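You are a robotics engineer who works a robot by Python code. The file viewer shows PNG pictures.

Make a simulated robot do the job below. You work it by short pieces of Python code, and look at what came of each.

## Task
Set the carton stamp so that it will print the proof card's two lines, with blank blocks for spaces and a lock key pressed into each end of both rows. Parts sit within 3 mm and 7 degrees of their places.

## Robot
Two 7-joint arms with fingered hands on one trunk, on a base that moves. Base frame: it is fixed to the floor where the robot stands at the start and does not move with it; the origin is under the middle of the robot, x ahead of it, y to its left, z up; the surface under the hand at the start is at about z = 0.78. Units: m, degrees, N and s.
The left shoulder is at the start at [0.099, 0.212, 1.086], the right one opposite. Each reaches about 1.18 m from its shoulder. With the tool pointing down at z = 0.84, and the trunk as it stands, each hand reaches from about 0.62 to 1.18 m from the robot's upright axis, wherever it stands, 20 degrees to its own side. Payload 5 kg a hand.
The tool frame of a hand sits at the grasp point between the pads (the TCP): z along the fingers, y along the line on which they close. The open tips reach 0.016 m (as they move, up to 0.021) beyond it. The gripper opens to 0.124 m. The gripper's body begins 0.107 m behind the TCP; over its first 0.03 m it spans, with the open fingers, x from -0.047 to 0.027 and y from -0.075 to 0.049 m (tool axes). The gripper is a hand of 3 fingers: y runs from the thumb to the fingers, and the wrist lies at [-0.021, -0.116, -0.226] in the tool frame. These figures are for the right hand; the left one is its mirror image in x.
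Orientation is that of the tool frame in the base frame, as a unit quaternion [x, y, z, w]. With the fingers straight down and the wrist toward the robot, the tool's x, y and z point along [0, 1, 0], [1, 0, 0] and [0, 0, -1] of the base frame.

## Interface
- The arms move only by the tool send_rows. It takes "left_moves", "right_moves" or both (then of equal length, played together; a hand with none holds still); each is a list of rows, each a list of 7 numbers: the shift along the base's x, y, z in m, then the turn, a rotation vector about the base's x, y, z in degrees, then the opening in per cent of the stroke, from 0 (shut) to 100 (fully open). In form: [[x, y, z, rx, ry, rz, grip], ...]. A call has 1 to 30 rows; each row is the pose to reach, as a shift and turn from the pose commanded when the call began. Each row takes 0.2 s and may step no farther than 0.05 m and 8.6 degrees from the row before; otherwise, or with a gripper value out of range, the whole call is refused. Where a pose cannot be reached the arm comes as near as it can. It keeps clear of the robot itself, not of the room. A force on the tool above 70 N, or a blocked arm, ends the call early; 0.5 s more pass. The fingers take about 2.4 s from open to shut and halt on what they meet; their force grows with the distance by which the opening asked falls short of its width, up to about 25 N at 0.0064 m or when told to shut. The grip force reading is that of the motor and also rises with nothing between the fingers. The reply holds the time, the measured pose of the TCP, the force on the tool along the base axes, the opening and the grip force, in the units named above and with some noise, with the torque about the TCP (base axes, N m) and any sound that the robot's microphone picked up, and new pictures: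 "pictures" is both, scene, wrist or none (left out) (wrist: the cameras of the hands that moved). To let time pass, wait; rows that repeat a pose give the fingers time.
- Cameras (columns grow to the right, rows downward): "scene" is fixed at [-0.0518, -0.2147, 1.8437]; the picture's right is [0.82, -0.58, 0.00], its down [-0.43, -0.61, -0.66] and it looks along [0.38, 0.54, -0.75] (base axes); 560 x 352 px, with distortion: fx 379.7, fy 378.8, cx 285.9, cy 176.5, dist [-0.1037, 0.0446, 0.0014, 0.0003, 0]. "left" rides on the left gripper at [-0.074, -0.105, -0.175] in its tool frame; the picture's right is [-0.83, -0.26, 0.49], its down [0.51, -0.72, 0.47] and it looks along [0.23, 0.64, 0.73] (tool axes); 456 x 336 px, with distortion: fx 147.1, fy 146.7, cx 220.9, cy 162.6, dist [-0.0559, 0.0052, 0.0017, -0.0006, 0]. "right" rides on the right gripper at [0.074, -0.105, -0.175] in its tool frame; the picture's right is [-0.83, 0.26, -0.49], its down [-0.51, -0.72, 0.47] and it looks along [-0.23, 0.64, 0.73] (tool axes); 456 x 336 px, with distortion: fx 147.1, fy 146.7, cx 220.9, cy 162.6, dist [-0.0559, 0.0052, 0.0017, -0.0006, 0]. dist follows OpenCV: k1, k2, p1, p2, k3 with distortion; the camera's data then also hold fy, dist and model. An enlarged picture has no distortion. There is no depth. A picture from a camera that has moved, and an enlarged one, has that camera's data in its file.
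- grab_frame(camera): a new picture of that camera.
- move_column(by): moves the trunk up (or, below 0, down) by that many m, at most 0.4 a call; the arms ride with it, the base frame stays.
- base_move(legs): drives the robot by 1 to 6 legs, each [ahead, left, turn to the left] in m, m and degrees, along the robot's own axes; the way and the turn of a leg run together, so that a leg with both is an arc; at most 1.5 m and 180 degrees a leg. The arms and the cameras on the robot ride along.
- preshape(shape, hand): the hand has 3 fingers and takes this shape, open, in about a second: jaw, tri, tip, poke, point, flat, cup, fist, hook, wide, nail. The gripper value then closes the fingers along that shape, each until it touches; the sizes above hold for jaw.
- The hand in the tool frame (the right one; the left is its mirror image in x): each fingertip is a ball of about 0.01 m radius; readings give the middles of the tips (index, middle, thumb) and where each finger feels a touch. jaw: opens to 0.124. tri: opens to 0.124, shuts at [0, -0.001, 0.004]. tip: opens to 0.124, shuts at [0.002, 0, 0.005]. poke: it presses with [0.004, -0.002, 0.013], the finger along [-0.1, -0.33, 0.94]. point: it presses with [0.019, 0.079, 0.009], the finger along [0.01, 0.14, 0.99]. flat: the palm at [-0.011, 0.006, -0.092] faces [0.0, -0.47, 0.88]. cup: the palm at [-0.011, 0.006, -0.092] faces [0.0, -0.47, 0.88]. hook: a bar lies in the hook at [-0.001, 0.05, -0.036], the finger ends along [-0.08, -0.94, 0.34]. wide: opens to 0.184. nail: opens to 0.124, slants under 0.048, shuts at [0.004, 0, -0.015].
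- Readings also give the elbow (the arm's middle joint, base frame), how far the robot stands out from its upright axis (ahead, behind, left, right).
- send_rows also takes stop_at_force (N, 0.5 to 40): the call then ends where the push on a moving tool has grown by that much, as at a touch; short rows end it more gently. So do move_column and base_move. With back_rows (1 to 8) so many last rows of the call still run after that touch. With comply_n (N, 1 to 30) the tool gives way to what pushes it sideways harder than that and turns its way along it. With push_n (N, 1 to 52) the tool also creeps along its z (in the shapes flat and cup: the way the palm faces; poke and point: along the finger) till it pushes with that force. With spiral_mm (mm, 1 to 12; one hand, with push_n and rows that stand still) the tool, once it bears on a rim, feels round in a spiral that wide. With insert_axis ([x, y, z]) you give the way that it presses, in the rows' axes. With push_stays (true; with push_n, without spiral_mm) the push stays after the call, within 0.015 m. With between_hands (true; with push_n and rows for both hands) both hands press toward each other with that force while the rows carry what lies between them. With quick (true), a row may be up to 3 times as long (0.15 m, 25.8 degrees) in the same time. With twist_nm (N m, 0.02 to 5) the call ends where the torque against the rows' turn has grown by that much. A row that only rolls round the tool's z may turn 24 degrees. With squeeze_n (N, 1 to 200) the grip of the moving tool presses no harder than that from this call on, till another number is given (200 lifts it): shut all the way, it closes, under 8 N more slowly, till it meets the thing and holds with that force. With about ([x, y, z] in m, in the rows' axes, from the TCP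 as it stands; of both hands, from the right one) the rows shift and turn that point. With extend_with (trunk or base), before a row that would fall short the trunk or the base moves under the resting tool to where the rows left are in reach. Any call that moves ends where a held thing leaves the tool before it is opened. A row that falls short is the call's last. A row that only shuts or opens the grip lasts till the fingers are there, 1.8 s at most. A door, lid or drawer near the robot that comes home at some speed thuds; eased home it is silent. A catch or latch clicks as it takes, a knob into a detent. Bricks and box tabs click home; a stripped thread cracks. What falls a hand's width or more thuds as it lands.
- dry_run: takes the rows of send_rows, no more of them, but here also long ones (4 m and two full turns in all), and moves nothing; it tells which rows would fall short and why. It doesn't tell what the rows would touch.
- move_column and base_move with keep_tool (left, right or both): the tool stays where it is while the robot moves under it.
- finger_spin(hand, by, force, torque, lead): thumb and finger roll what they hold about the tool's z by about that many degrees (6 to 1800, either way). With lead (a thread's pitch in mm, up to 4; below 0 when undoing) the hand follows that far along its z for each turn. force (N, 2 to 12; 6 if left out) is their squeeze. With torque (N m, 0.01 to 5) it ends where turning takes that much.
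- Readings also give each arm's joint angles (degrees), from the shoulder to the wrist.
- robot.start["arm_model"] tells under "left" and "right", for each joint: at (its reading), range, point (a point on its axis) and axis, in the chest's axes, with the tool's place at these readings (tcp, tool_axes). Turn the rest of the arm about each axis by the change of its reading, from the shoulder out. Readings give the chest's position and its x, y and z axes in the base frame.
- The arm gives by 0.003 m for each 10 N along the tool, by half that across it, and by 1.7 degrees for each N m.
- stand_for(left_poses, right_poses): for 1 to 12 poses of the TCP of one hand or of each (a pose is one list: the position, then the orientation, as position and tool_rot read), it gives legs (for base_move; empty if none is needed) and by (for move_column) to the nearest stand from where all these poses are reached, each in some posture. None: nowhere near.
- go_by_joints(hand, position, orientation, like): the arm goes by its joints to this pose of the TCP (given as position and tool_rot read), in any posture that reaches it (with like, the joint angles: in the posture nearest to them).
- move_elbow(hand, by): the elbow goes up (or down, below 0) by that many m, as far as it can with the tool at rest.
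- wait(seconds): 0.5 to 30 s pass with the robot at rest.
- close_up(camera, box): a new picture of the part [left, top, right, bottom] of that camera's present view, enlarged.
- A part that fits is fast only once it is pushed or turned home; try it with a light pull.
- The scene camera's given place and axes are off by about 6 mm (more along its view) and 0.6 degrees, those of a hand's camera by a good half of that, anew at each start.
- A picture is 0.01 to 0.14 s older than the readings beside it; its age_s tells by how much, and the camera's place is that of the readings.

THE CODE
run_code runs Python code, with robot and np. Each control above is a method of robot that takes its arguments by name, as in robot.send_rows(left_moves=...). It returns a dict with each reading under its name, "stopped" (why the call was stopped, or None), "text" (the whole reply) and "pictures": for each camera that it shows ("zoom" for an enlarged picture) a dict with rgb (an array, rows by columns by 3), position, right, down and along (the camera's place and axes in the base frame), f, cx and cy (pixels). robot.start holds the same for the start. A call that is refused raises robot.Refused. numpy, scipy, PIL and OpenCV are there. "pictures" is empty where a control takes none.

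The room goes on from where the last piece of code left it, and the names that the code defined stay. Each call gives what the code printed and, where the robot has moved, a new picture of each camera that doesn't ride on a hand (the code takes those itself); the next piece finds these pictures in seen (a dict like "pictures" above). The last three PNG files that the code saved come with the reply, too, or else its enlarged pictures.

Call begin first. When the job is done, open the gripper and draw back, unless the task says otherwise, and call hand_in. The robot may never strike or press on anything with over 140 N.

Request:
begin()

```text
The code runs in /workdir/runs/start0.
time_s: 0.0
left_position: [0.7308, 0.3777, 1.1671]
left_tool_rot: [0.707, 0.707, 0.0, 0.0]
left_force: [-0.3, -0.7, -0.1]
left_ft_torque: [0.0, -0.02, 0.02]
left_width: 0.1237
left_grasp_force: 0.1
left_shape: jaw
left_fingertips: [[-0.0093, 0.0706, 0.0047], [0.0158, 0.0711, 0.0046], [0.0, -0.0716, 0.0021]]
left_joint angles: [110.5, 49.0, -23.6, 103.1, 61.1, -115.2, 28.1]
left_elbow: [0.4198, 0.5609, 1.0292]
right_position: [0.6287, -0.139, 1.0765]
right_tool_rot: [0.707, 0.707, 0.0, 0.0]
right_force: [1.4, -0.9, 0.6]
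right_ft_torque: [0.03, 0.02, 0.0]
right_width: 0.1236
right_grasp_force: 0.1
right_shape: jaw
right_fingertips: [[0.0086, 0.0709, 0.0037], [-0.0157, 0.0719, 0.0045], [0.0001, -0.0728, 0.0019]]
right_joint angles: [116.3, 43.3, -45.8, 127.9, -112.5, 114.8, -113.4]
right_elbow: [0.4637, -0.5202, 1.0503]
trunk travel left (down, up): [-0.275, 0.288]
robot x, y, heading: [0.0032, -0.0007, 0.0]
stands out: [0.827, 0.297, 0.659, 0.614]
chest position: [0.083, 0.0001, 1.0991]
chest axes: [[0.8074, 0.0, -0.59], [0.0, 1.0, 0.0], [0.59, 0.0, 0.8074]]
at 0 s; pictures: scene
```

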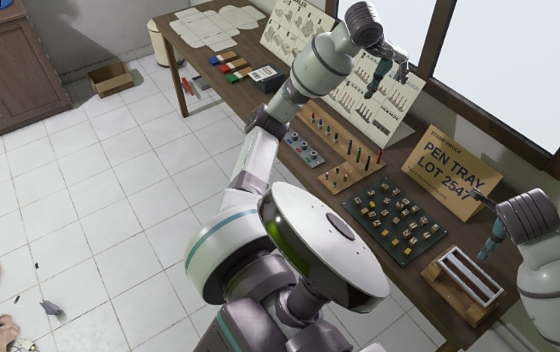

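```python
from PIL import Image
import json
def save(p,name,s=1):
    im=Image.fromarray(np.asarray(p['rgb']).astype(np.uint8))
    if s!=1: im=im.resize((int(im.width*s),int(im.height*s)),Image.LANCZOS)
    im.save(name)
print(robot.start.keys())
r=robot.close_up(camera='scene',box=[330,110,530,340]); print(r['text']); save(r['pictures']['zoom'],'a.png')
print({k:(v if k!='rgb' else v.shape) for k,v in r['pictures']['zoom'].items()})
r=robot.grab_frame(camera='right'); print(r['text']); save(r['pictures']['right'],'b.png',2)
print({k:(v if k!='rgb' else v.shape) for k,v in r['pictures']['right'].items()})
r=robot.grab_frame(camera='left'); save(r['pictures']['left'],'c.png',2)
print(robot.start['arm_model'])
```

```text
dict_keys(['stopped', 'text', 'time_s', 'left_position', 'left_tool_rot', 'left_force', 'left_ft_torque', 'left_width', 'left_grasp_force', 'left_shape', 'left_fingertips', 'left_joint angles', 'left_elbow', 'right_position', 'right_tool_rot', 'right_force', 'right_ft_torque', 'right_width', 'right_grasp_force', 'right_shape', 'right_fingertips', 'right_joint angles', 'right_elbow', 'trunk travel left (down, up)', 'robot x, y, heading', 'stands out', 'chest position', 'chest axes', 'pictures', 'arm_model'])
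1.45 times; it has an f, cx and cy of its own
{'position': array([-0.0518, -0.2147,  1.8437]), 'right': array([ 0.8169, -0.5768,  0.    ]), 'down': array([-0.4339, -0.6145, -0.6589]), 'along': array([ 0.3801,  0.5383, -0.7522]), 'f': 550.5, 'cx': 119.6, 'cy': 101.0, 'age_s': 0.038, 'rgb': (350, 560, 3)}
taken
{'position': array([ 0.525 , -0.0647,  1.2502]), 'right': array([ 0.2627, -0.8294,  0.4932]), 'down': array([-0.7208, -0.5084, -0.4711]), 'along': array([ 0.6415, -0.2317, -0.7314]), 'f': 147.1, 'cx': 220.9, 'cy': 162.6, 'fy': 146.7, 'dist': array([-0.0559,  0.0052,  0.0017, -0.0006,  0.    ]), 'model': 'radial', 'age_s': 0.026, 'rgb': (336, 456, 3)}
{'left': {'at': [110.46, 49.04, -23.58, 103.11, 61.15, -115.17, 28.11], 'range': [[-66.0, 170.0], [-23.0, 147.0], [-147.0, 147.0], [2.0, 144.0], [-164.0, 164.0], [-115.0, 115.0], [-172.0, 172.0]], 'point': [[0.02, 0.1279, 0.0], [0.02, 0.2117, 0.0], [0.1081, 0.3201, 0.0329], [0.3125, 0.5636, 0.1442], [0.3088, 0.5276, 0.2855], [0.2561, 0.3994, 0.5519], [0.3087, 0.3994, 0.5359]], 'axis': [[0.0, -1.0, 0.0], [-0.3495, 0.0, 0.9369], [-0.6142, -0.7552, -0.2291], [0.7883, -0.6008, -0.1329], [0.1757, 0.4267, -0.8872], [-0.1361, -0.882, -0.4512], [-0.9572, -0.0004, 0.2896]], 'slides': [False, False, False, False, False, False, False], 'tcp': [0.4827, 0.3782, 0.4381], 'tool_axes': [[-0.0004, 1.0, 0.0002], [0.8073, 0.0002, 0.5901], [0.5901, 0.0004, -0.8073]]}, 'right': {'at': [116.3, 43.28, -45.83, 127.94, -112.48, 114.78, -113.39], 'range': [[-66.0, 170.0], [-23.0, 147.0], [-147.0, 147.0], [2.0, 144.0], [-164.0, 164.0], [-115.0, 115.0], [-172.0, 172.0]], 'point': [[0.02, -0.128, 0.0], [0.02, -0.2117, 0.0], [0.1137, -0.3101, 0.0463], [0.3369, -0.521, 0.1846], [0.3164, -0.4111, 0.2782], [0.2271, -0.1608, 0.4182], [0.2798, -0.1608, 0.4023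]], 'axis': [[0.0, -1.0, 0.0], [0.4432, 0.0, -0.8964], [0.6526, -0.6856, 0.3226], [-0.7461, -0.5073, 0.4313], [-0.2972, 0.8333, 0.4661], [-0.2653, 0.3968, -0.8787], [0.9573, 0.0, -0.289]], 'slides': [False, False, False, False, False, False, False], 'tcp': [0.4537, -0.1395, 0.3046], 'tool_axes': [[0.0, 1.0, -0.0001], [0.807, 0.0001, 0.5906], [0.5906, -0.0001, -0.807]]}}
at 0 s; pictures: a.png, b.png, c.png
```

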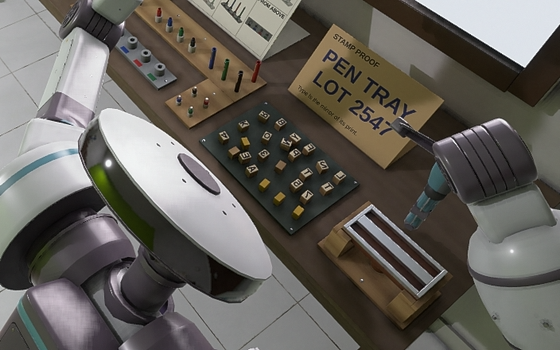

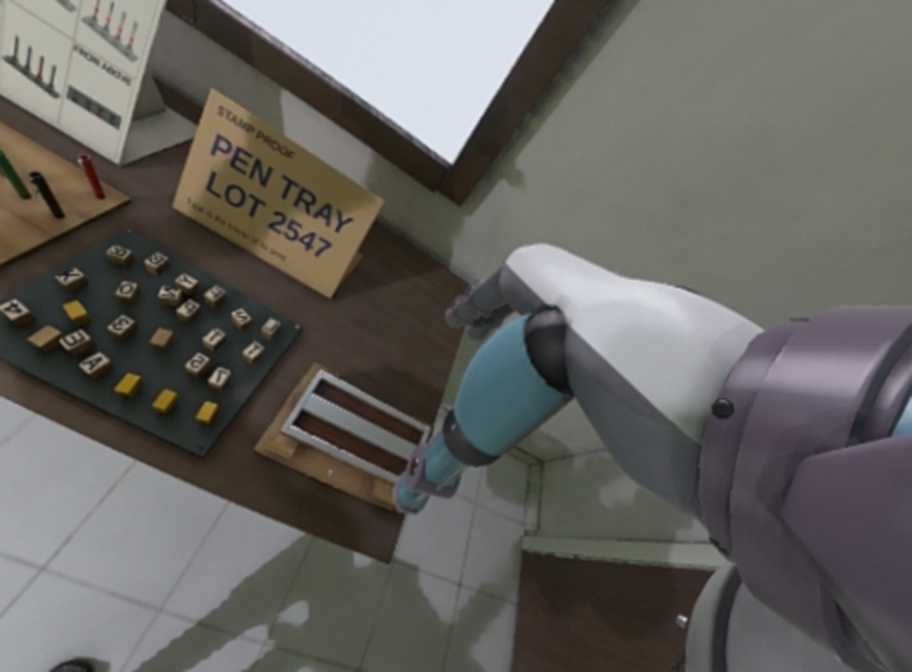

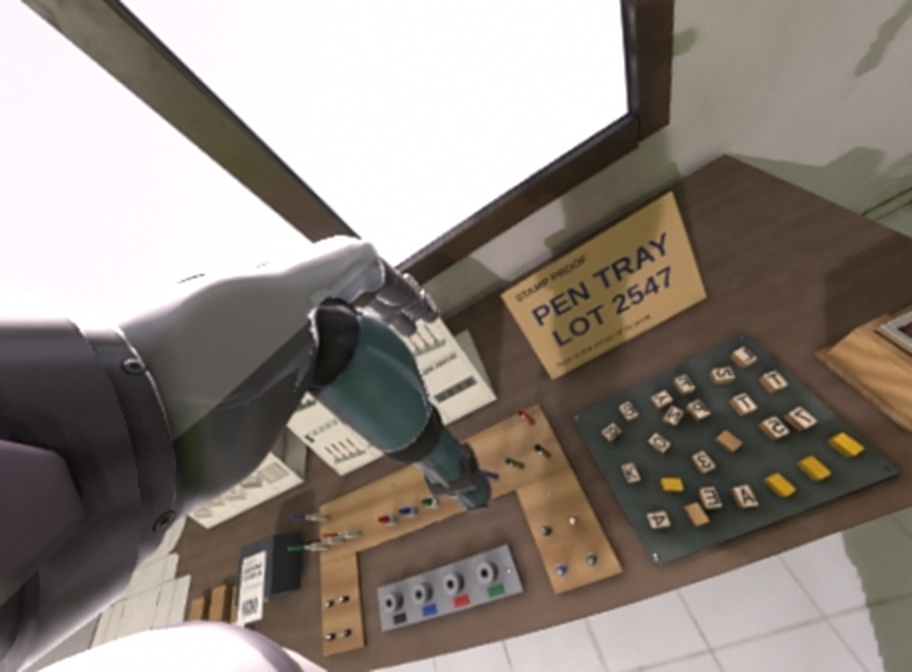

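```python
r=robot.close_up(camera='scene',box=[340,175,450,268]); print(r['text']); save(r['pictures']['zoom'],'a.png',2)
r=robot.close_up(camera='scene',box=[415,240,515,330]); print(r['text']); save(r['pictures']['zoom'],'b.png',2)
r=robot.close_up(camera='right',box=[80,40,200,155]); print(r['text']); save(r['pictures']['zoom'],'c.png',2)
```

```text
3.67 times; it has an f, cx and cy of its own
3.64 times; it has an f, cx and cy of its own
2.60 times; it has an f, cx and cy of its own
at 0 s; pictures: a.png, b.png, c.png
```

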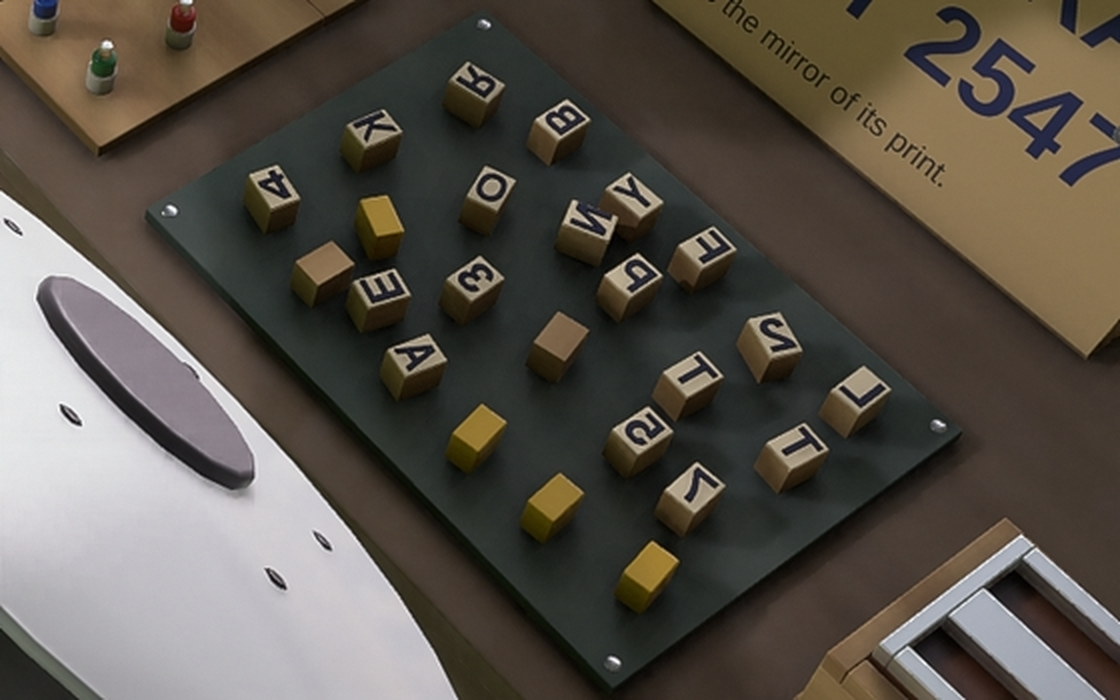

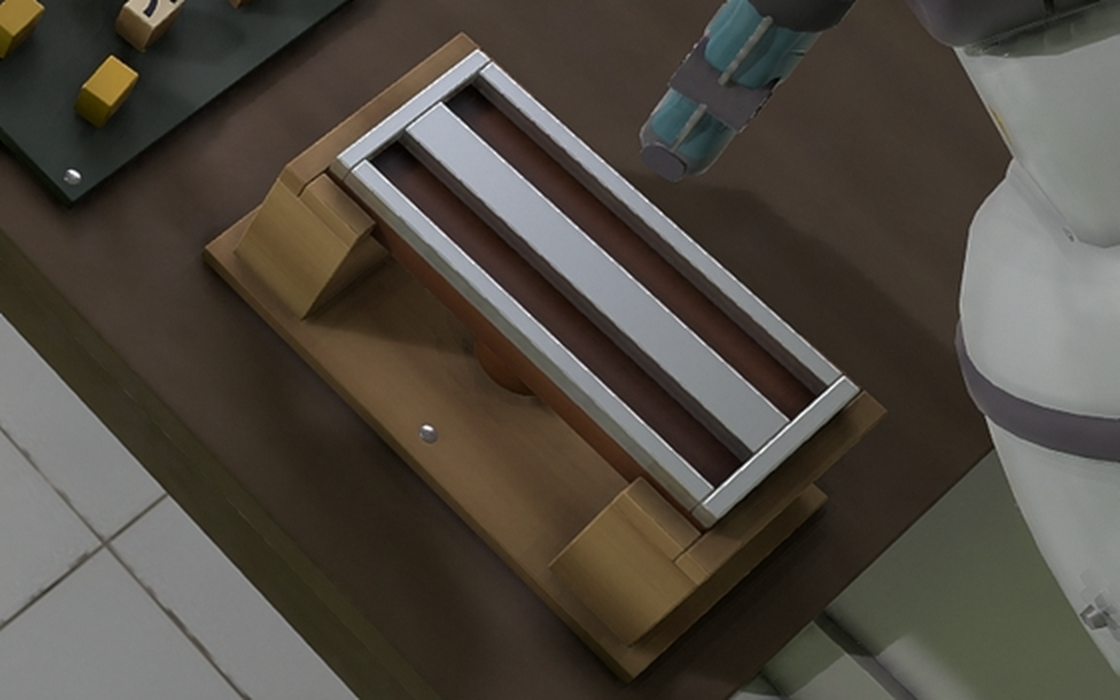

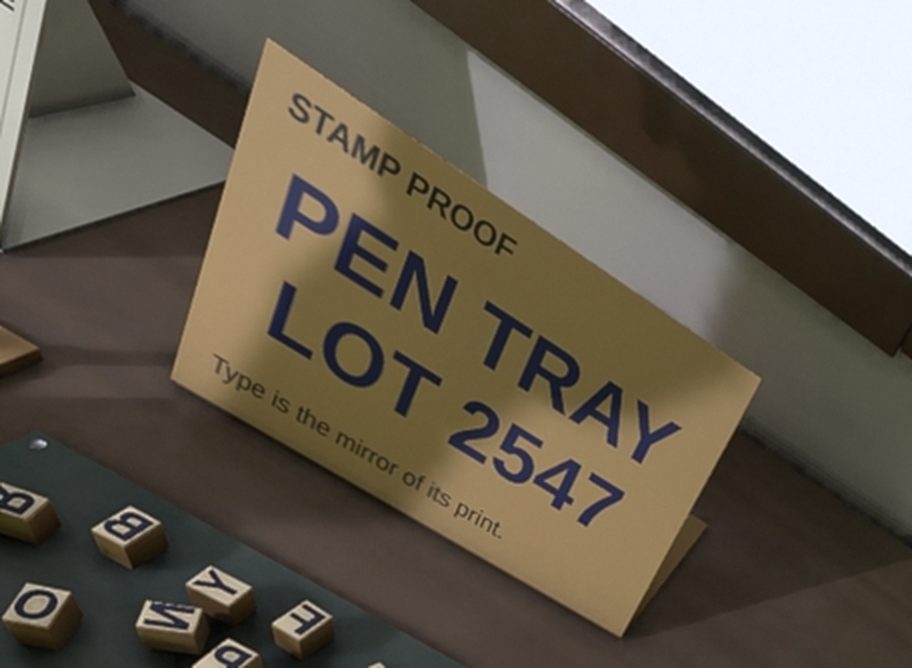

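```python
import cv2
from scipy.spatial.transform import Rotation as Rot
def cam(p): return np.array(p['position'],float),np.array([p['right'],p['down'],p['along']],float)
def proj(p,X):
    X=np.asarray(X,float); c,R=cam(p); q=(X-c)@R.T
    x=q[...,0]/q[...,2]; y=q[...,1]/q[...,2]
    if p.get('dist') is not None:
        k1,k2,p1,p2,k3=p['dist']; r2=x*x+y*y; rad=1+k1*r2+k2*r2**2+k3*r2**3
        x,y=x*rad+2*p1*x*y+p2*(r2+2*x*x), y*rad+p1*(r2+2*y*y)+2*p2*x*y
    return np.stack([p['f']*x+p['cx'],p.get('fy',p['f'])*y+p['cy']],-1)
def ray(p,uv):
    c,R=cam(p); u,v=uv
    if p.get('dist') is not None:
        K=np.array([[p['f'],0,p['cx']],[0,p.get('fy',p['f']),p['cy']],[0,0,1.]])
        x,y=cv2.undistortPoints(np.array([[[u,v]]],float),K,np.array(p['dist'],float))[0,0]
    else: x,y=(u-p['cx'])/p['f'],(v-p['cy'])/p['f']
    d=np.array([x,y,1.])@R; return c,d/np.linalg.norm(d)
def onz(p,uv,z):
    c,d=ray(p,uv); return c+d*(z-c[2])/d[2]
def tri(obs):
    A=np.zeros((3,3));b=np.zeros(3)
    for p,uv in obs:
        c,d=ray(p,uv); M=np.eye(3)-np.outer(d,d); A+=M;b+=M@c
    X=np.linalg.solve(A,b); return X,[np.round(proj(p,X)-uv,1) for p,uv in obs]
def rect(p,x0,x1,y0,y1,z,res=0.0003,grid=0.01):
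    # up = +x, left = +y
    xs=np.arange(x1,x0,-res); ys=np.arange(y1,y0,-res)
    Y,X=np.meshgrid(ys,xs); uv=proj(p,np.stack([X,Y,np.full_like(X,z)],-1)).astype(np.float32)
    im=cv2.remap(np.asarray(p['rgb']).astype(np.uint8),uv[...,0],uv[...,1],cv2.INTER_CUBIC)
    if grid:
        for x in np.arange(np.ceil(x0/grid)*grid,x1,grid):
            r=int(round((x1-x)/res)); cv2.line(im,(0,r),(8,r),(255,255,0),1); cv2.putText(im,'%d'%round(x*1000),(10,r+4),0,0.35,(255,255,0),1)
        for y in np.arange(np.ceil(y0/grid)*grid,y1,grid):
            c=int(round((y1-y)/res)); cv2.line(im,(c,0),(c,8),(255,255,0),1); cv2.putText(im,'%d'%round(y*1000),(c-12,20),0,0.35,(255,255,0),1)
    return im
def sv(im,name): Image.fromarray(im).save(name)
z1=robot.close_up(camera='scene',box=[340,175,450,268])['pictures']['zoom']
z2=robot.close_up(camera='scene',box=[415,240,515,330])['pictures']['zoom']
for uv in [(485,24),(170,210),(613,663),(938,426)]:
    print(onz(z1,np.array(uv)/2,0.785))
for uv in [(480,50),(335,160),(708,515),(858,388)]:
    print(onz(z2,np.array(uv)/2,0.84))
sv(rect(z1,0.55,0.80,-0.05,0.28,0.805,grid=0.02),'a.png')
sv(rect(z2,0.53,0.78,-0.3,0.0,0.84,grid=0.02),'b.png')
```

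```text
[0.78273003 0.32144893 0.785     ]
[0.57617544 0.32398207 0.785     ]
[0.57126519 0.03658821 0.785     ]
[0.77684947 0.0344627  0.785     ]
[ 0.71965278 -0.03336158  0.84      ]
[ 0.63039543 -0.03217642  0.84      ]
[ 0.62733746 -0.20717993  0.84      ]
[ 0.71622074 -0.21015896  0.84      ]
at 0 s; pictures: a.png, b.png
```

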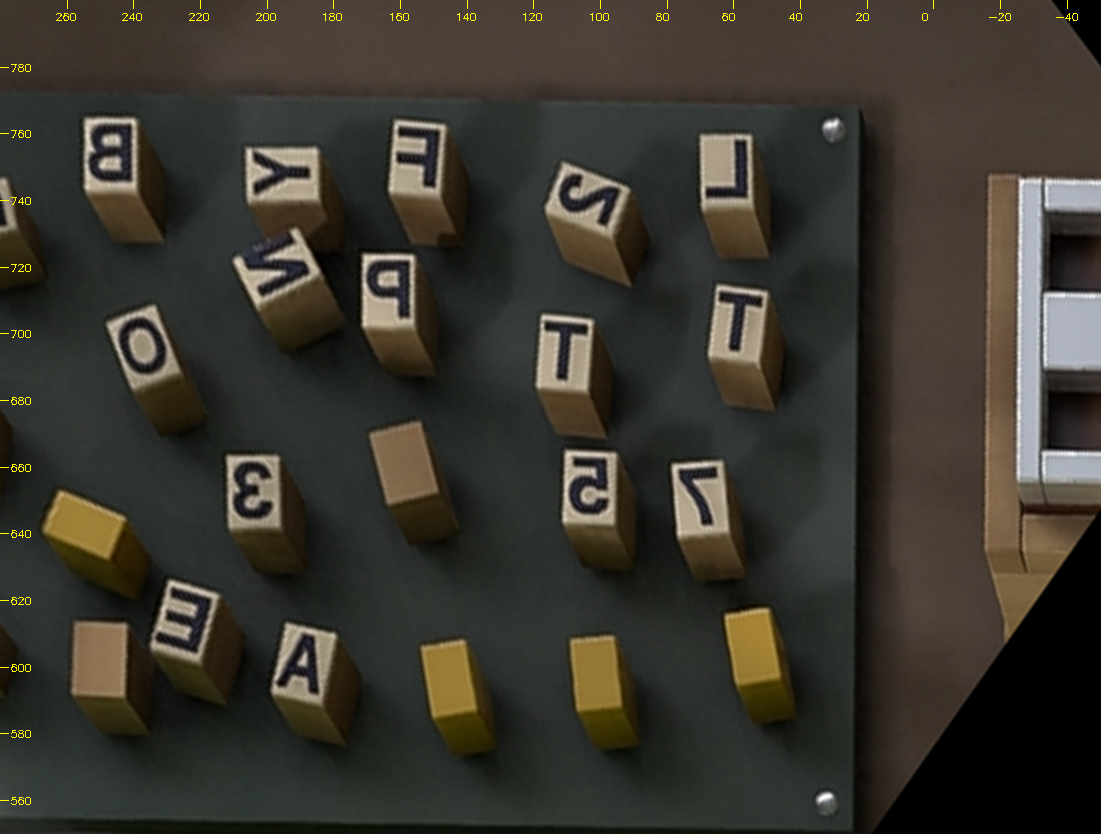

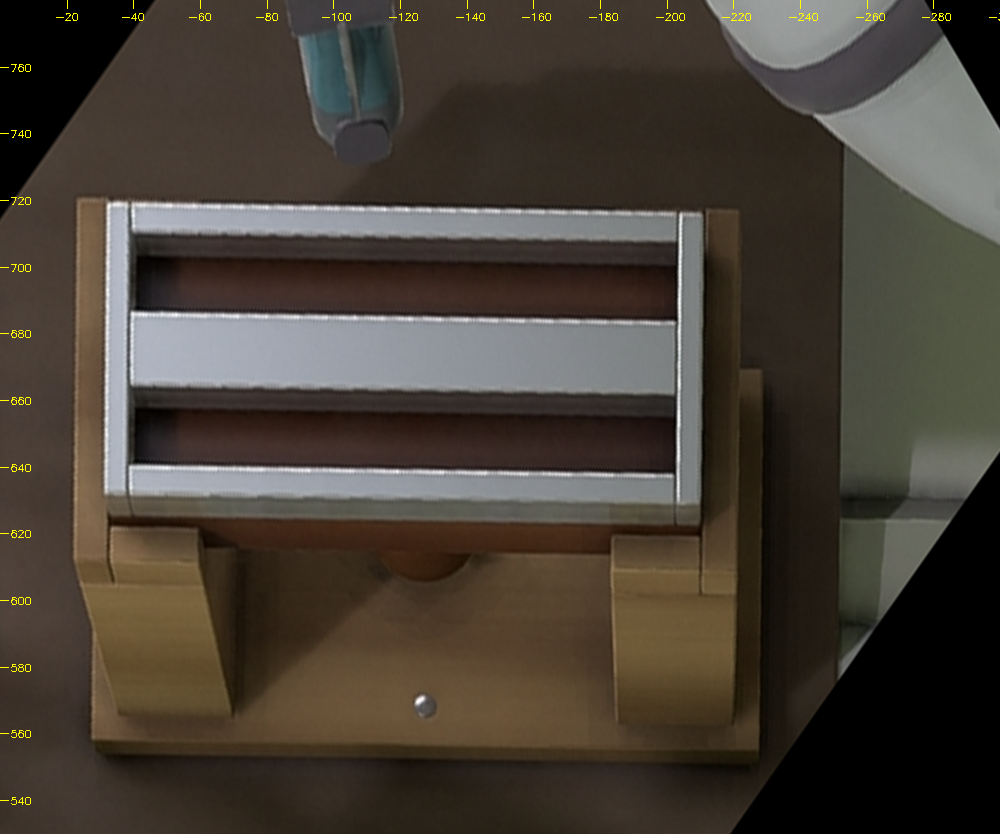

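```python
sv(rect(z1,0.55,0.80,0.0,0.33,0.805,grid=0.02),'a.png')
for i in range(3):
    r=robot.wait(seconds=0.5); print(r['right_position'],r['right_tool_rot'],r['right_force'])
print(r['text'])
R0=Rot.from_quat([2**-.5,2**-.5,0,0])
def Ryaw(a): return Rot.from_euler('z',a,degrees=True)*R0
poses=[[0.65,-0.2,0.86]+list(R0.as_quat()),[0.6,0.3,0.8]+list(Ryaw(90).as_quat()),[0.75,0.2,0.8]+list(Ryaw(90).as_quat()),[0.6,0.05,0.8]+list(R0.as_quat()),[0.6,0.3,0.9]+list(R0.as_quat()),[0.65,-0.05,0.95]+list(R0.as_quat())]
r=robot.stand_for(right_poses=poses); print(r['text'])
```

```text
[0.6287, -0.1391, 1.0765] [0.707, 0.707, 0.0, 0.0] [0.4, 0.4, -0.2]
[0.6286, -0.139, 1.0766] [0.707, 0.707, 0.0, 0.0] [0.7, -0.4, -0.5]
[0.6287, -0.139, 1.0766] [0.707, 0.707, 0.0, 0.0] [0.4, 0.2, -0.8]
time_s: 1.5
left_position: [0.7308, 0.3777, 1.1671]
left_tool_rot: [0.707, 0.707, 0.0, 0.0]
left_force: [-0.4, -0.2, 1.0]
left_mean force: [-0.04, -0.24, -0.3]
left_ft_torque: [0.03, 0.0, 0.0]
left_width: 0.1237
left_grasp_force: 0.0
left_shape: jaw
left_fingertips: [[-0.0093, 0.0706, 0.0047], [0.0158, 0.0711, 0.0046], [0.0, -0.0716, 0.0021]]
left_joint angles: [110.5, 49.0, -23.6, 103.1, 61.1, -115.2, 28.1]
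left_elbow: [0.4198, 0.5609, 1.0292]
right_position: [0.6287, -0.139, 1.0766]
right_tool_rot: [0.707, 0.707, 0.0, 0.0]
right_force: [0.4, 0.2, -0.8]
right_mean force: [-0.05, 0.08, -0.02]
right_ft_torque: [0.01, 0.01, -0.02]
right_width: 0.1236
right_grasp_force: 0.1
right_shape: jaw
right_fingertips: [[0.0086, 0.0709, 0.0037], [-0.0157, 0.0719, 0.0045], [0.0001, -0.0728, 0.0019]]
right_joint angles: [116.3, 43.3, -45.8, 127.9, -112.5, 114.8, -113.4]
right_elbow: [0.4637, -0.5202, 1.0503]
trunk travel left (down, up): [-0.275, 0.288]
robot x, y, heading: [0.0032, -0.0007, 0.0]
stands out: [0.827, 0.297, 0.659, 0.614]
chest position: [0.083, 0.0001, 1.0991]
chest axes: [[0.8074, 0.0, -0.59], [0.0, 1.0, 0.0], [0.59, 0.0, 0.8074]]
legs: []
by: 0.0
at 2 s; pictures: scene, a.png
```

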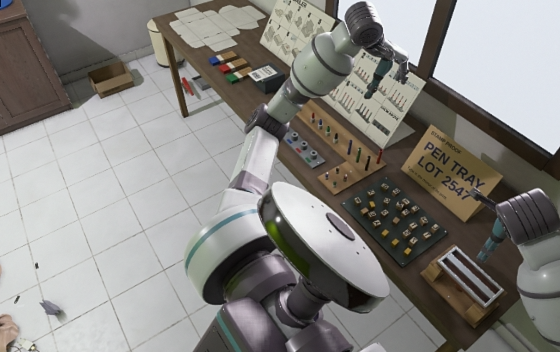

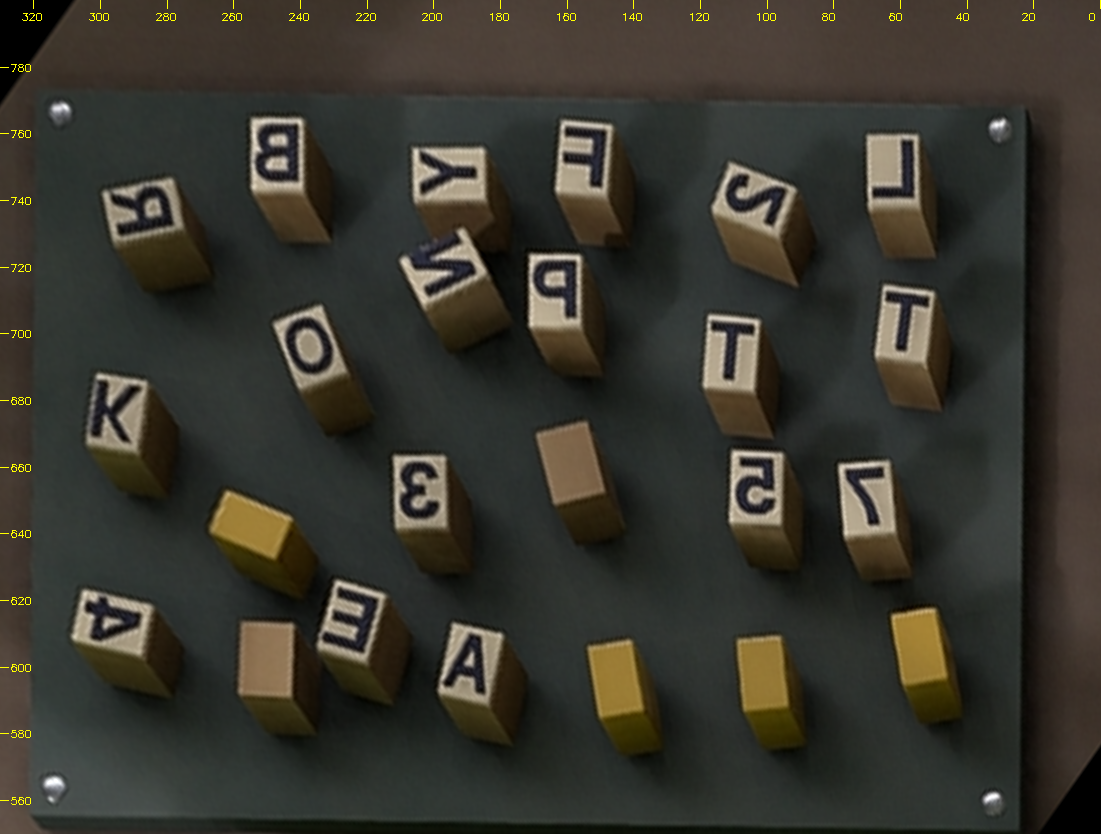

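```python
S={'r':r}
CMD={'right':[np.array([0.6287,-0.139,1.0766]),R0,100.],'left':[np.array([0.7308,0.3777,1.1671]),R0,100.]}
def st(r,h='right'):
    return 't=%.1f pos=%s yaw/tilt=%s F=%s w=%.4f gf=%.1f stop=%s'%(r['time_s'],r[h+'_position'],np.round((Rot.from_quat(r[h+'_tool_rot'])*R0.inv()).as_rotvec(degrees=True),1),r.get(h+'_mean force',r[h+'_force']),r[h+'_width'],r[h+'_grasp_force'],r['stopped'])
def mkrows(p0,Ra,p1,Rb,g0,g1,step=0.03,astep=7,minrows=1,hold=0):
    dp=np.asarray(p1)-p0; rv=(Rb*Ra.inv()).as_rotvec(degrees=True)
    n=int(max(minrows,np.ceil(np.linalg.norm(dp)/step),np.ceil(np.linalg.norm(rv)/astep)))
    rows=[list(dp*(i+1)/n)+list(rv*(i+1)/n)+[float(g1)] for i in range(n)]
    return [[float(x) for x in q] for q in rows+[rows[-1]]*hold]
def go(p=None,R=None,g=None,h='right',step=0.03,astep=7,hold=0,minrows=1,v=True,**kw):
    p0,Ra,g0=CMD[h]
    p=p0 if p is None else np.array(p,float); R=Ra if R is None else R; g=g0 if g is None else g
    rows=mkrows(p0,Ra,p,R,g0,g,step,astep,minrows,hold)
    assert len(rows)<=30,len(rows)
    r=robot.send_rows(**{h+'_moves':rows},**kw); S['r']=r
    CMD[h]=[p,R,g]
    err=np.linalg.norm(np.array(r[h+'_position'])-p)
    if r['stopped'] or err>0.004:
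        CMD[h]=[np.array(r[h+'_position']),Rot.from_quat(r[h+'_tool_rot']),g]
        print('!! ',r['stopped'],'err',round(err,4))
    if v: print(st(r,h))
    return r
def dry(p,R,h='right'):
    p0,Ra,g0=CMD[h]
    r=robot.dry_run(**{h+'_moves':mkrows(p0,Ra,np.array(p),R,g0,g0,0.05,8)}); return r['text']
r=robot.preshape(shape='tip',hand='right'); print(r['right_fingertips'],r['right_width'])
print(dry([0.66,-0.12,0.95],R0))
print(dry([0.60,0.1,0.81],R0))
print(dry([0.60,0.3,0.81],Ryaw(80)))
print(dry([0.74,0.29,0.81],Ryaw(-80)))
```

```text
[[0.0, 0.0717, 0.0024], [-0.0128, -0.0034, -0.0549], [0.0001, -0.0728, 0.0019]] 0.1158
every row is in reach
right fingertips at the last pose, as now bent (base frame): [[0.731, -0.12, 0.947], [0.656, -0.133, 1.006], [0.588, -0.121, 0.948]]
every row is in reach
right fingertips at the last pose, as now bent (base frame): [[0.671, 0.1, 0.807], [0.596, 0.087, 0.867], [0.528, 0.099, 0.808]]
every row is in reach
right fingertips at the last pose, as now bent (base frame): [[0.612, 0.369, 0.807], [0.612, 0.293, 0.867], [0.588, 0.229, 0.808]]
every row is in reach
right fingertips at the last pose, as now bent (base frame): [[0.752, 0.22, 0.807], [0.727, 0.291, 0.867], [0.728, 0.36, 0.808]]
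at 3 s; pictures: scene
```

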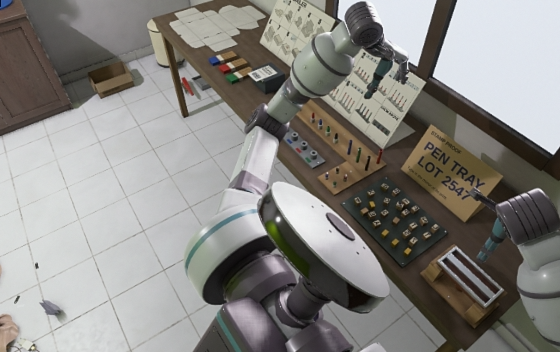

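```python
r=go([0.67,-0.12,0.96],R0,28,hold=6); print(r['right_fingertips'],r['right_joint angles'],r['right_elbow'])
p=robot.grab_frame(camera='right')['pictures']['right']; save(p,'a.png',2)
p=robot.close_up(camera='right',box=[130,130,290,290])['pictures']['zoom']; save(p,'b.png',2); print(p['f'],p['rgb'].shape)
p=robot.close_up(camera='scene',box=[430,190,560,320])['pictures']['zoom']; save(p,'c.png',2)
```

```text
t=7.4 pos=[0.6684, -0.1186, 0.9606] yaw/tilt=[0. 0. 0.] F=[0.3, 0.02, 0.16] w=0.0348 gf=0.0 stop=None
[[0.0005, 0.0257, 0.0046], [-0.0134, -0.0039, -0.0567], [0.0001, -0.0278, 0.0031]] [114.9, 47.4, -63.0, 127.8, -121.4, 99.3, -110.0] [0.4462, -0.5399, 1.0353]
290.7 (334, 456, 3)
at 7 s; pictures: scene, a.png, b.png, c.png
```

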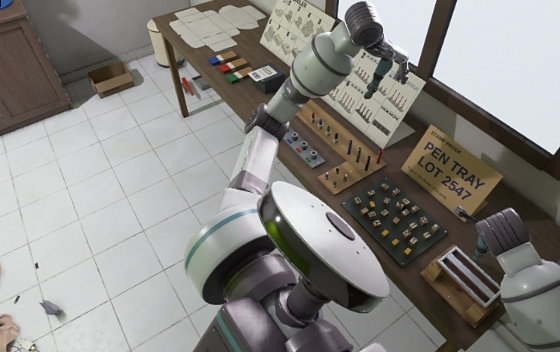

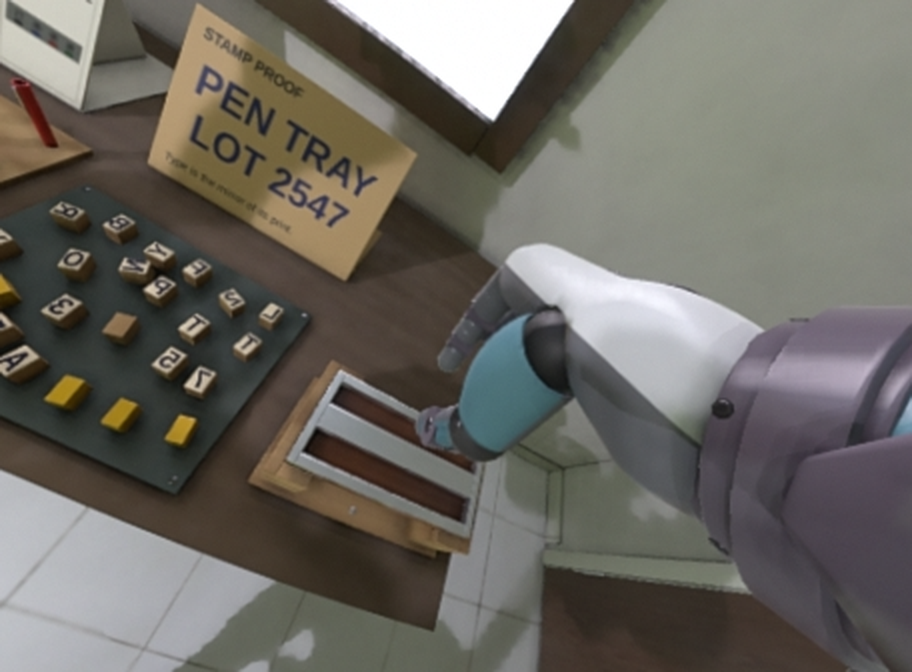

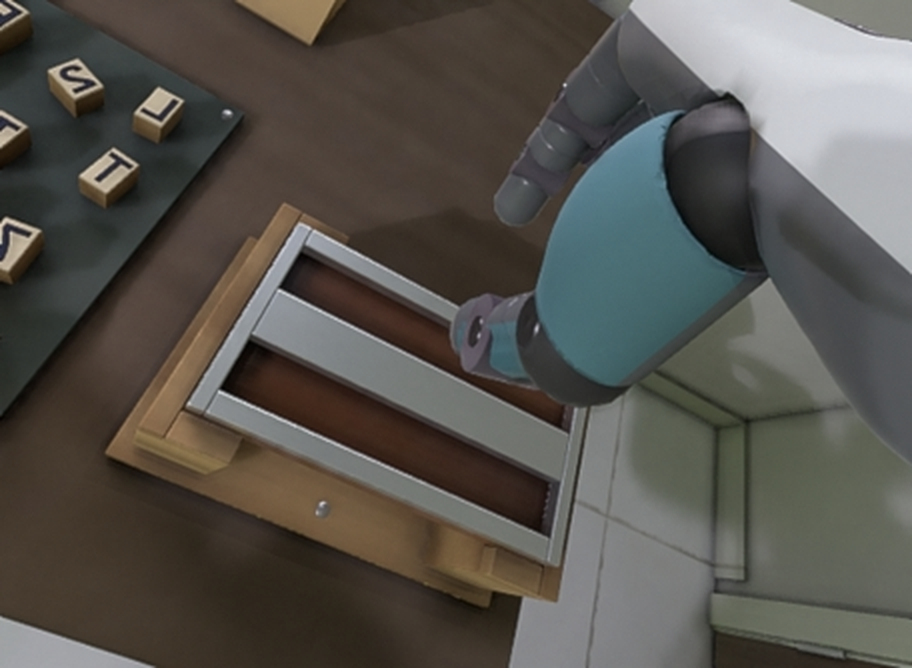

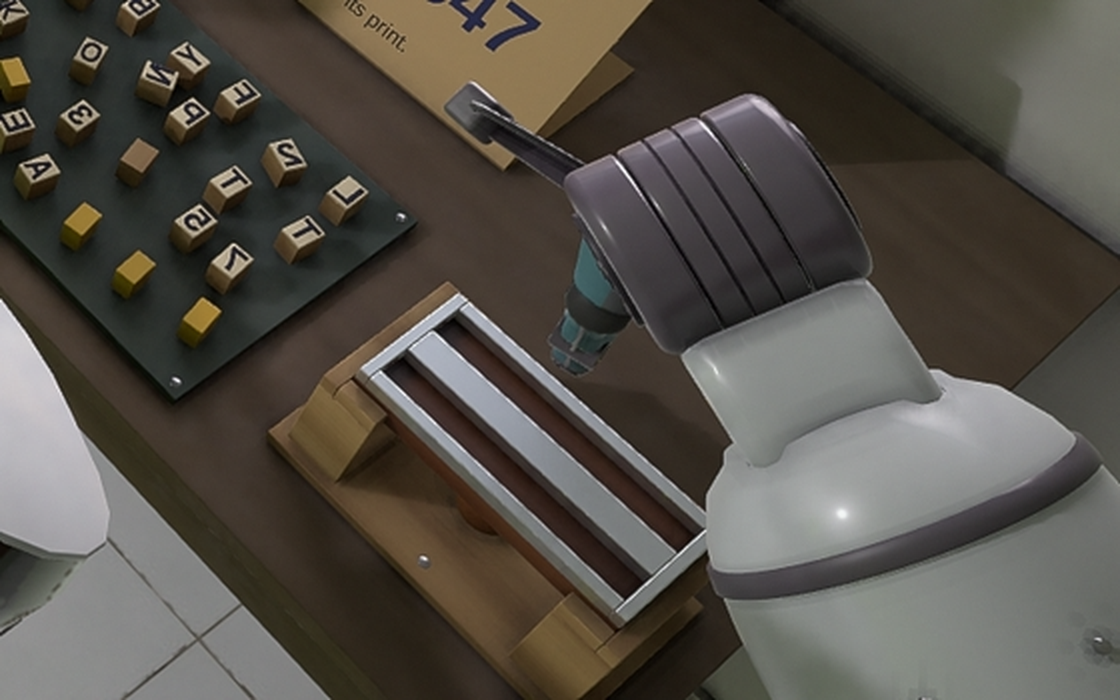

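```python
import time
t=time.time()
pz=robot.close_up(camera='right',box=[130,130,290,290])['pictures']['zoom']; print(time.time()-t)
for a,b in [((297,223),(480,50)),((186,408),(335,160)),((556,566),(708,515)),((323,509),(428,434))]:
    print(tri([(pz,np.array(a)/2),(z2,np.array(b)/2)]))
for a,b in [((227,114),(938,426)),((160,106),(862,390)),((108,168),(800,445))]:
    print(tri([(pz,np.array(a)/2),(z1,np.array(b)/2)]))
def shot(c,X,zoom=6):
    p=robot.grab_frame(camera=c)['pictures'][c]
    return zoomat(c,p,X,zoom)
def zoomat(c,p,X,zoom=6):
    H,W=p['rgb'].shape[:2]
    u,v=proj(p,X); w,h=W/zoom/2,H/zoom/2
    u=np.clip(u,w,W-w); v=np.clip(v,h,H-h)
    return robot.close_up(camera=c,box=[float(u-w),float(v-h),float(u+w),float(v+h)])['pictures']['zoom']
t=time.time(); p=shot('right',[0.66,-0.05,0.86]); print(time.time()-t,p['f']); save(p,'a.png',2)
p=shot('right',[0.64,-0.19,0.86]); save(p,'b.png',2)
p=shot('right',[0.61,0.08,0.80]); save(p,'c.png',2)
```

```text
0.6293754577636719
(array([ 0.66157926, -0.04806765,  0.91656231]), [array([-1.5,  0.1]), array([1.6, 0.2])])
(array([ 0.59436115, -0.04562025,  0.89506732]), [array([-6.1, -0.1]), array([4.8, 2.2])])
(array([ 0.59487113, -0.20776303,  0.88855469]), [array([-0.4,  0.3]), array([ 0.6, -0.2])])
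(array([ 0.58935779, -0.12674523,  0.80821615]), [array([-2.4,  0.7]), array([3. , 0.6])])
(array([0.72357141, 0.01279437, 0.85426555]), [array([-5.5, -2.1]), array([5.9, 3.8])])
(array([0.71956269, 0.04478822, 0.84038944]), [array([-6. , -4.8]), array([5.2, 6.8])])
(array([0.68069079, 0.04370157, 0.83525248]), [array([-6.1, -4.1]), array([4.8, 6.1])])
1.6262428760528564 846.3
at 7 s; pictures: a.png, b.png, c.png
```

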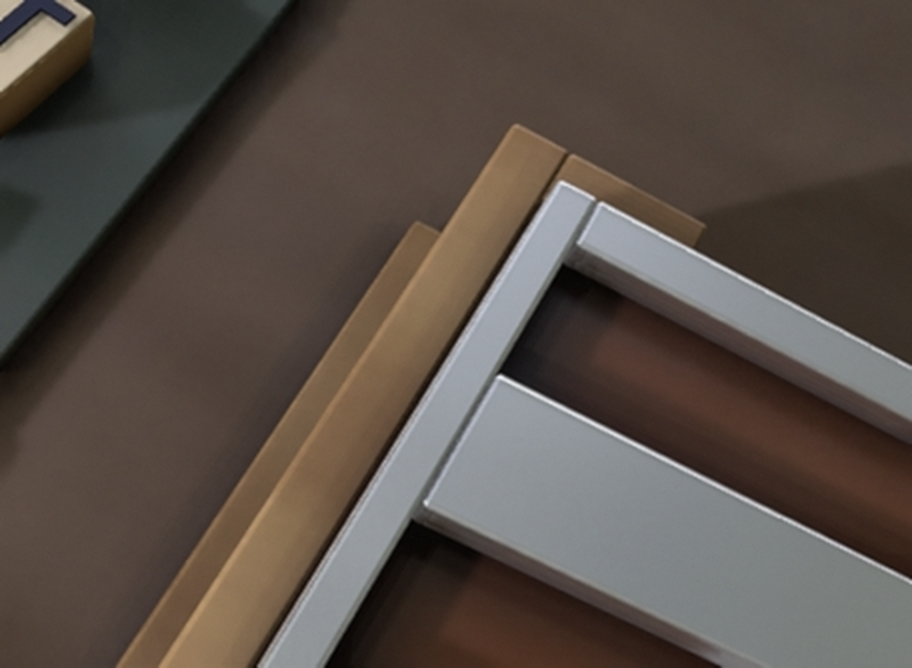

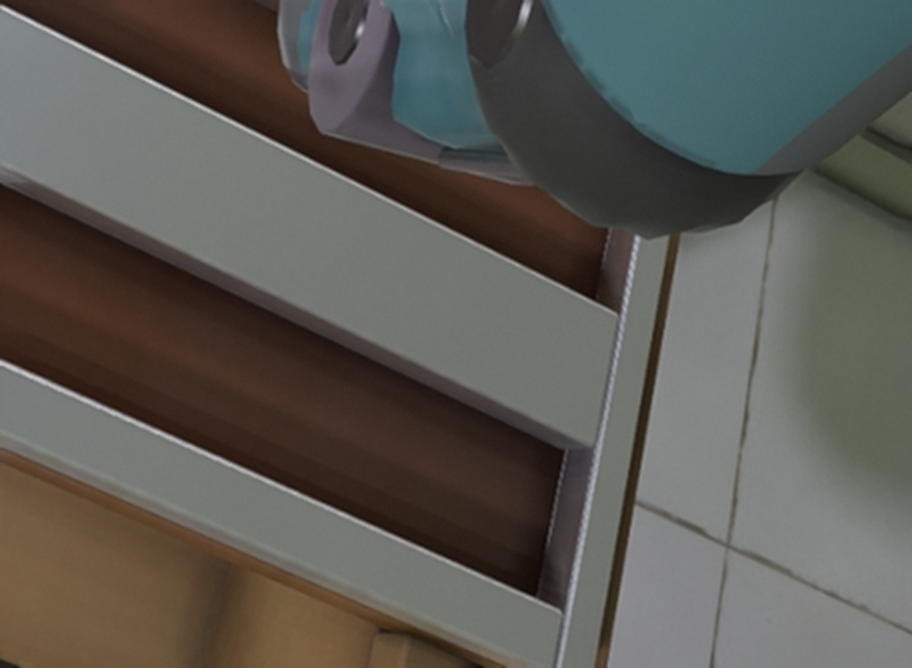

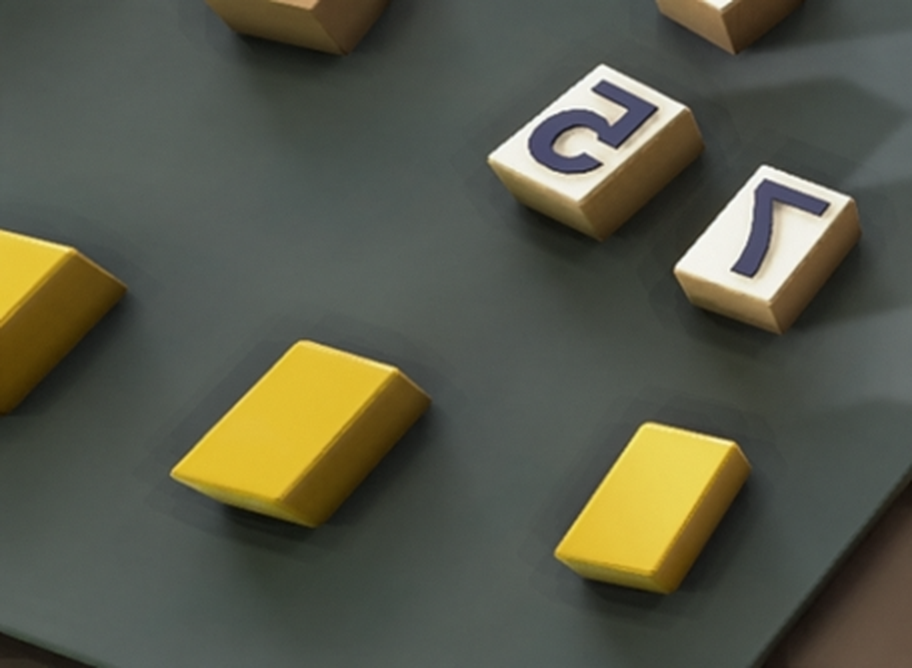

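```python
V=[]
def view(h,targets,zoom):
    r=robot.wait(seconds=0.5)
    p=robot.grab_frame(camera=h)['pictures'][h]
    d={'tcp':np.array(r[h+'_position']),'R':Rot.from_quat(r[h+'_tool_rot']),'full':p,'z':[zoomat(h,p,X,zoom) for X in targets],'h':h}
    V.append(d); return d
def mosaic(ps,name,cols=2,s=1):
    ims=[np.asarray(p['rgb'] if isinstance(p,dict) else p).astype(np.uint8) for p in ps]
    H=max(i.shape[0] for i in ims); W=max(i.shape[1] for i in ims); rows=(len(ims)+cols-1)//cols
    M=np.zeros((H*rows,W*cols,3),np.uint8)
    for k,i in enumerate(ims): M[k//cols*H:k//cols*H+i.shape[0],k%cols*W:k%cols*W+i.shape[1]]=i
    if s!=1: M=cv2.resize(M,None,fx=s,fy=s,interpolation=cv2.INTER_CUBIC)
    sv(M,name)
go([0.67,-0.12,1.0])
go([0.67,-0.27,1.0]); a=view('right',[[0.63,-0.125,0.89]],3)
go([0.80,-0.22,1.0]); b=view('right',[[0.63,-0.125,0.89]],2.2)
go([0.62,-0.02,1.0],Ryaw(0)); c=view('right',[[0.63,-0.125,0.89]],3)
mosaic([a['full'],a['z'][0],b['full'],b['z'][0],c['full'],c['z'][0]],'a.png')
```

```text
t=8.2 pos=[0.669, -0.1191, 0.9977] yaw/tilt=[0. 0. 0.] F=[0.1, 0.1, -1.1] w=0.0340 gf=0.0 stop=None
t=10.0 pos=[0.6695, -0.27, 0.9982] yaw/tilt=[0. 0. 0.] F=[-0.4, 0.5, 0.0] w=0.0340 gf=0.1 stop=None
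t=12.0 pos=[0.7989, -0.219, 0.9996] yaw/tilt=[-0.2  0.2  0. ] F=[0.6, -0.4, -0.2] w=0.0340 gf=0.0 stop=None
t=14.8 pos=[0.6205, -0.021, 1.0003] yaw/tilt=[ 0.1 -0.1 -0.1] F=[0.6, -0.9, -0.2] w=0.0340 gf=0.0 stop=None
at 15 s; pictures: scene, a.png
```

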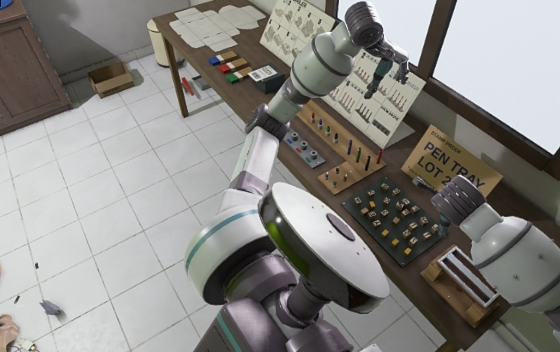

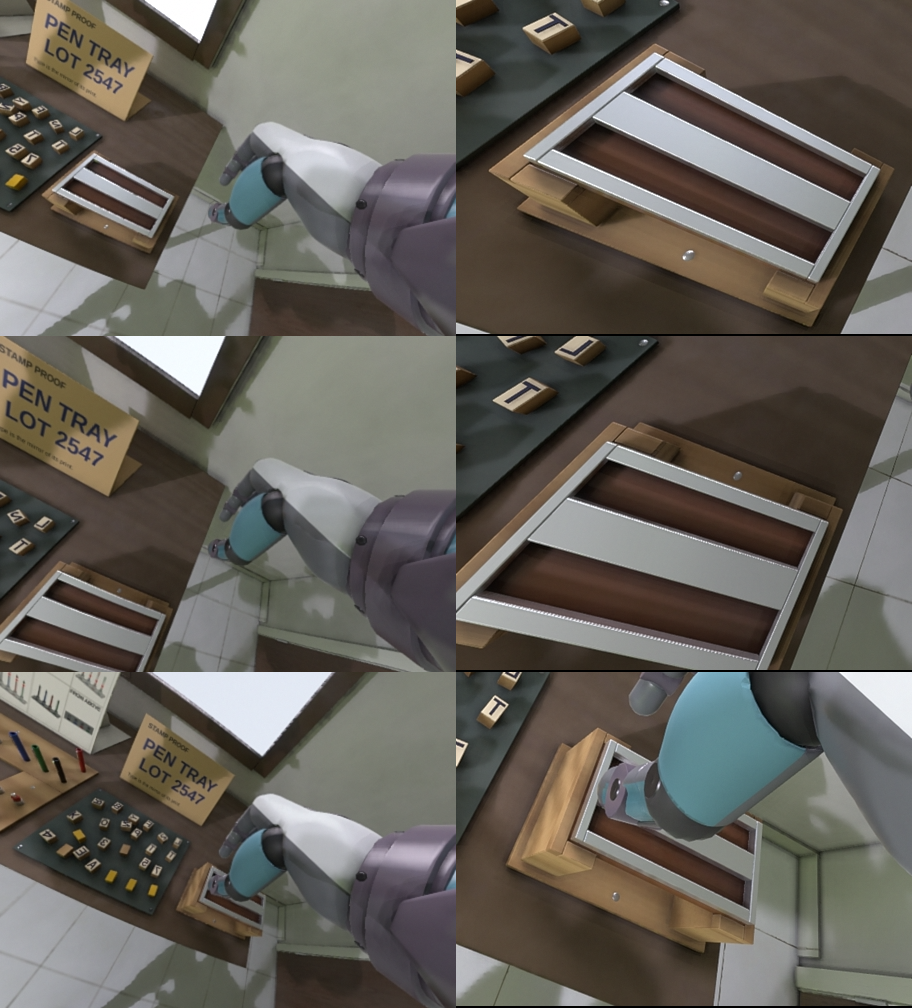

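```python
A,B,C=a['z'][0],b['z'][0],c['z'][0]
print('FL',tri([(A,(201,52)),(B,(155,105)),(C,(150,68))]))
print('FR',tri([(A,(423,168)),(B,(372,184)),(C,(307,149))]))
print('NL',tri([(A,(66,157)),(C,(115,165))]))
print('NR',tri([(A,(364,280)),(C,(300,251))]))
print('screw',tri([(A,(233,255)),(C,(160,224))]))
print('matscrew',tri([(A,(209,3)),(B,(188,7)),(pz,(113.5,57))]))
for d in V:
    p=d['full']; c_,R_=cam(p)
    print(d['R'].inv().apply(c_-d['tcp']), np.round(d['R'].inv().apply(R_),4).tolist())
```

```text
FL (array([ 0.68436586, -0.05030674,  0.86589948]), [array([-1.9,  3. ]), array([ 0.3, -0.1]), array([ 0.9, -2.6])])
FR (array([ 0.68136621, -0.2205461 ,  0.87395414]), [array([ 0.3, -0.6]), array([0.4, 2.3]), array([-1.1, -1.2])])
NL (array([ 0.59915225, -0.04904834,  0.86807351]), [array([-1.3,  1.8]), array([ 0.4, -1.4])])
NR (array([ 0.59795753, -0.22160225,  0.87345458]), [array([-0.9,  2.4]), array([ 0., -2.])])
screw (array([ 0.59183715, -0.13577602,  0.78566262]), [array([-0.9,  1.7]), array([ 0.2, -1.4])])
matscrew (array([0.76531447, 0.02043902, 0.78209506]), [array([-1.2, -0.3]), array([ 0.8, -0.3]), array([0.3, 0.4])])
[ 0.0742 -0.105  -0.1753] [[-0.8294, 0.2618, -0.4935], [-0.5077, -0.7217, 0.4706], [-0.2329, 0.6409, 0.7315]]
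[ 0.07355265 -0.10430407 -0.1737    ] [[-0.8292, 0.2637, -0.4928], [-0.509, -0.7203, 0.4712], [-0.2307, 0.6415, 0.7316]]
[ 0.07185166 -0.10500166 -0.175     ] [[-0.8297, 0.2623, -0.4926], [-0.5081, -0.7203, 0.4722], [-0.231, 0.6421, 0.731]]
at 15 s; pictures: none, as the robot has not moved
```

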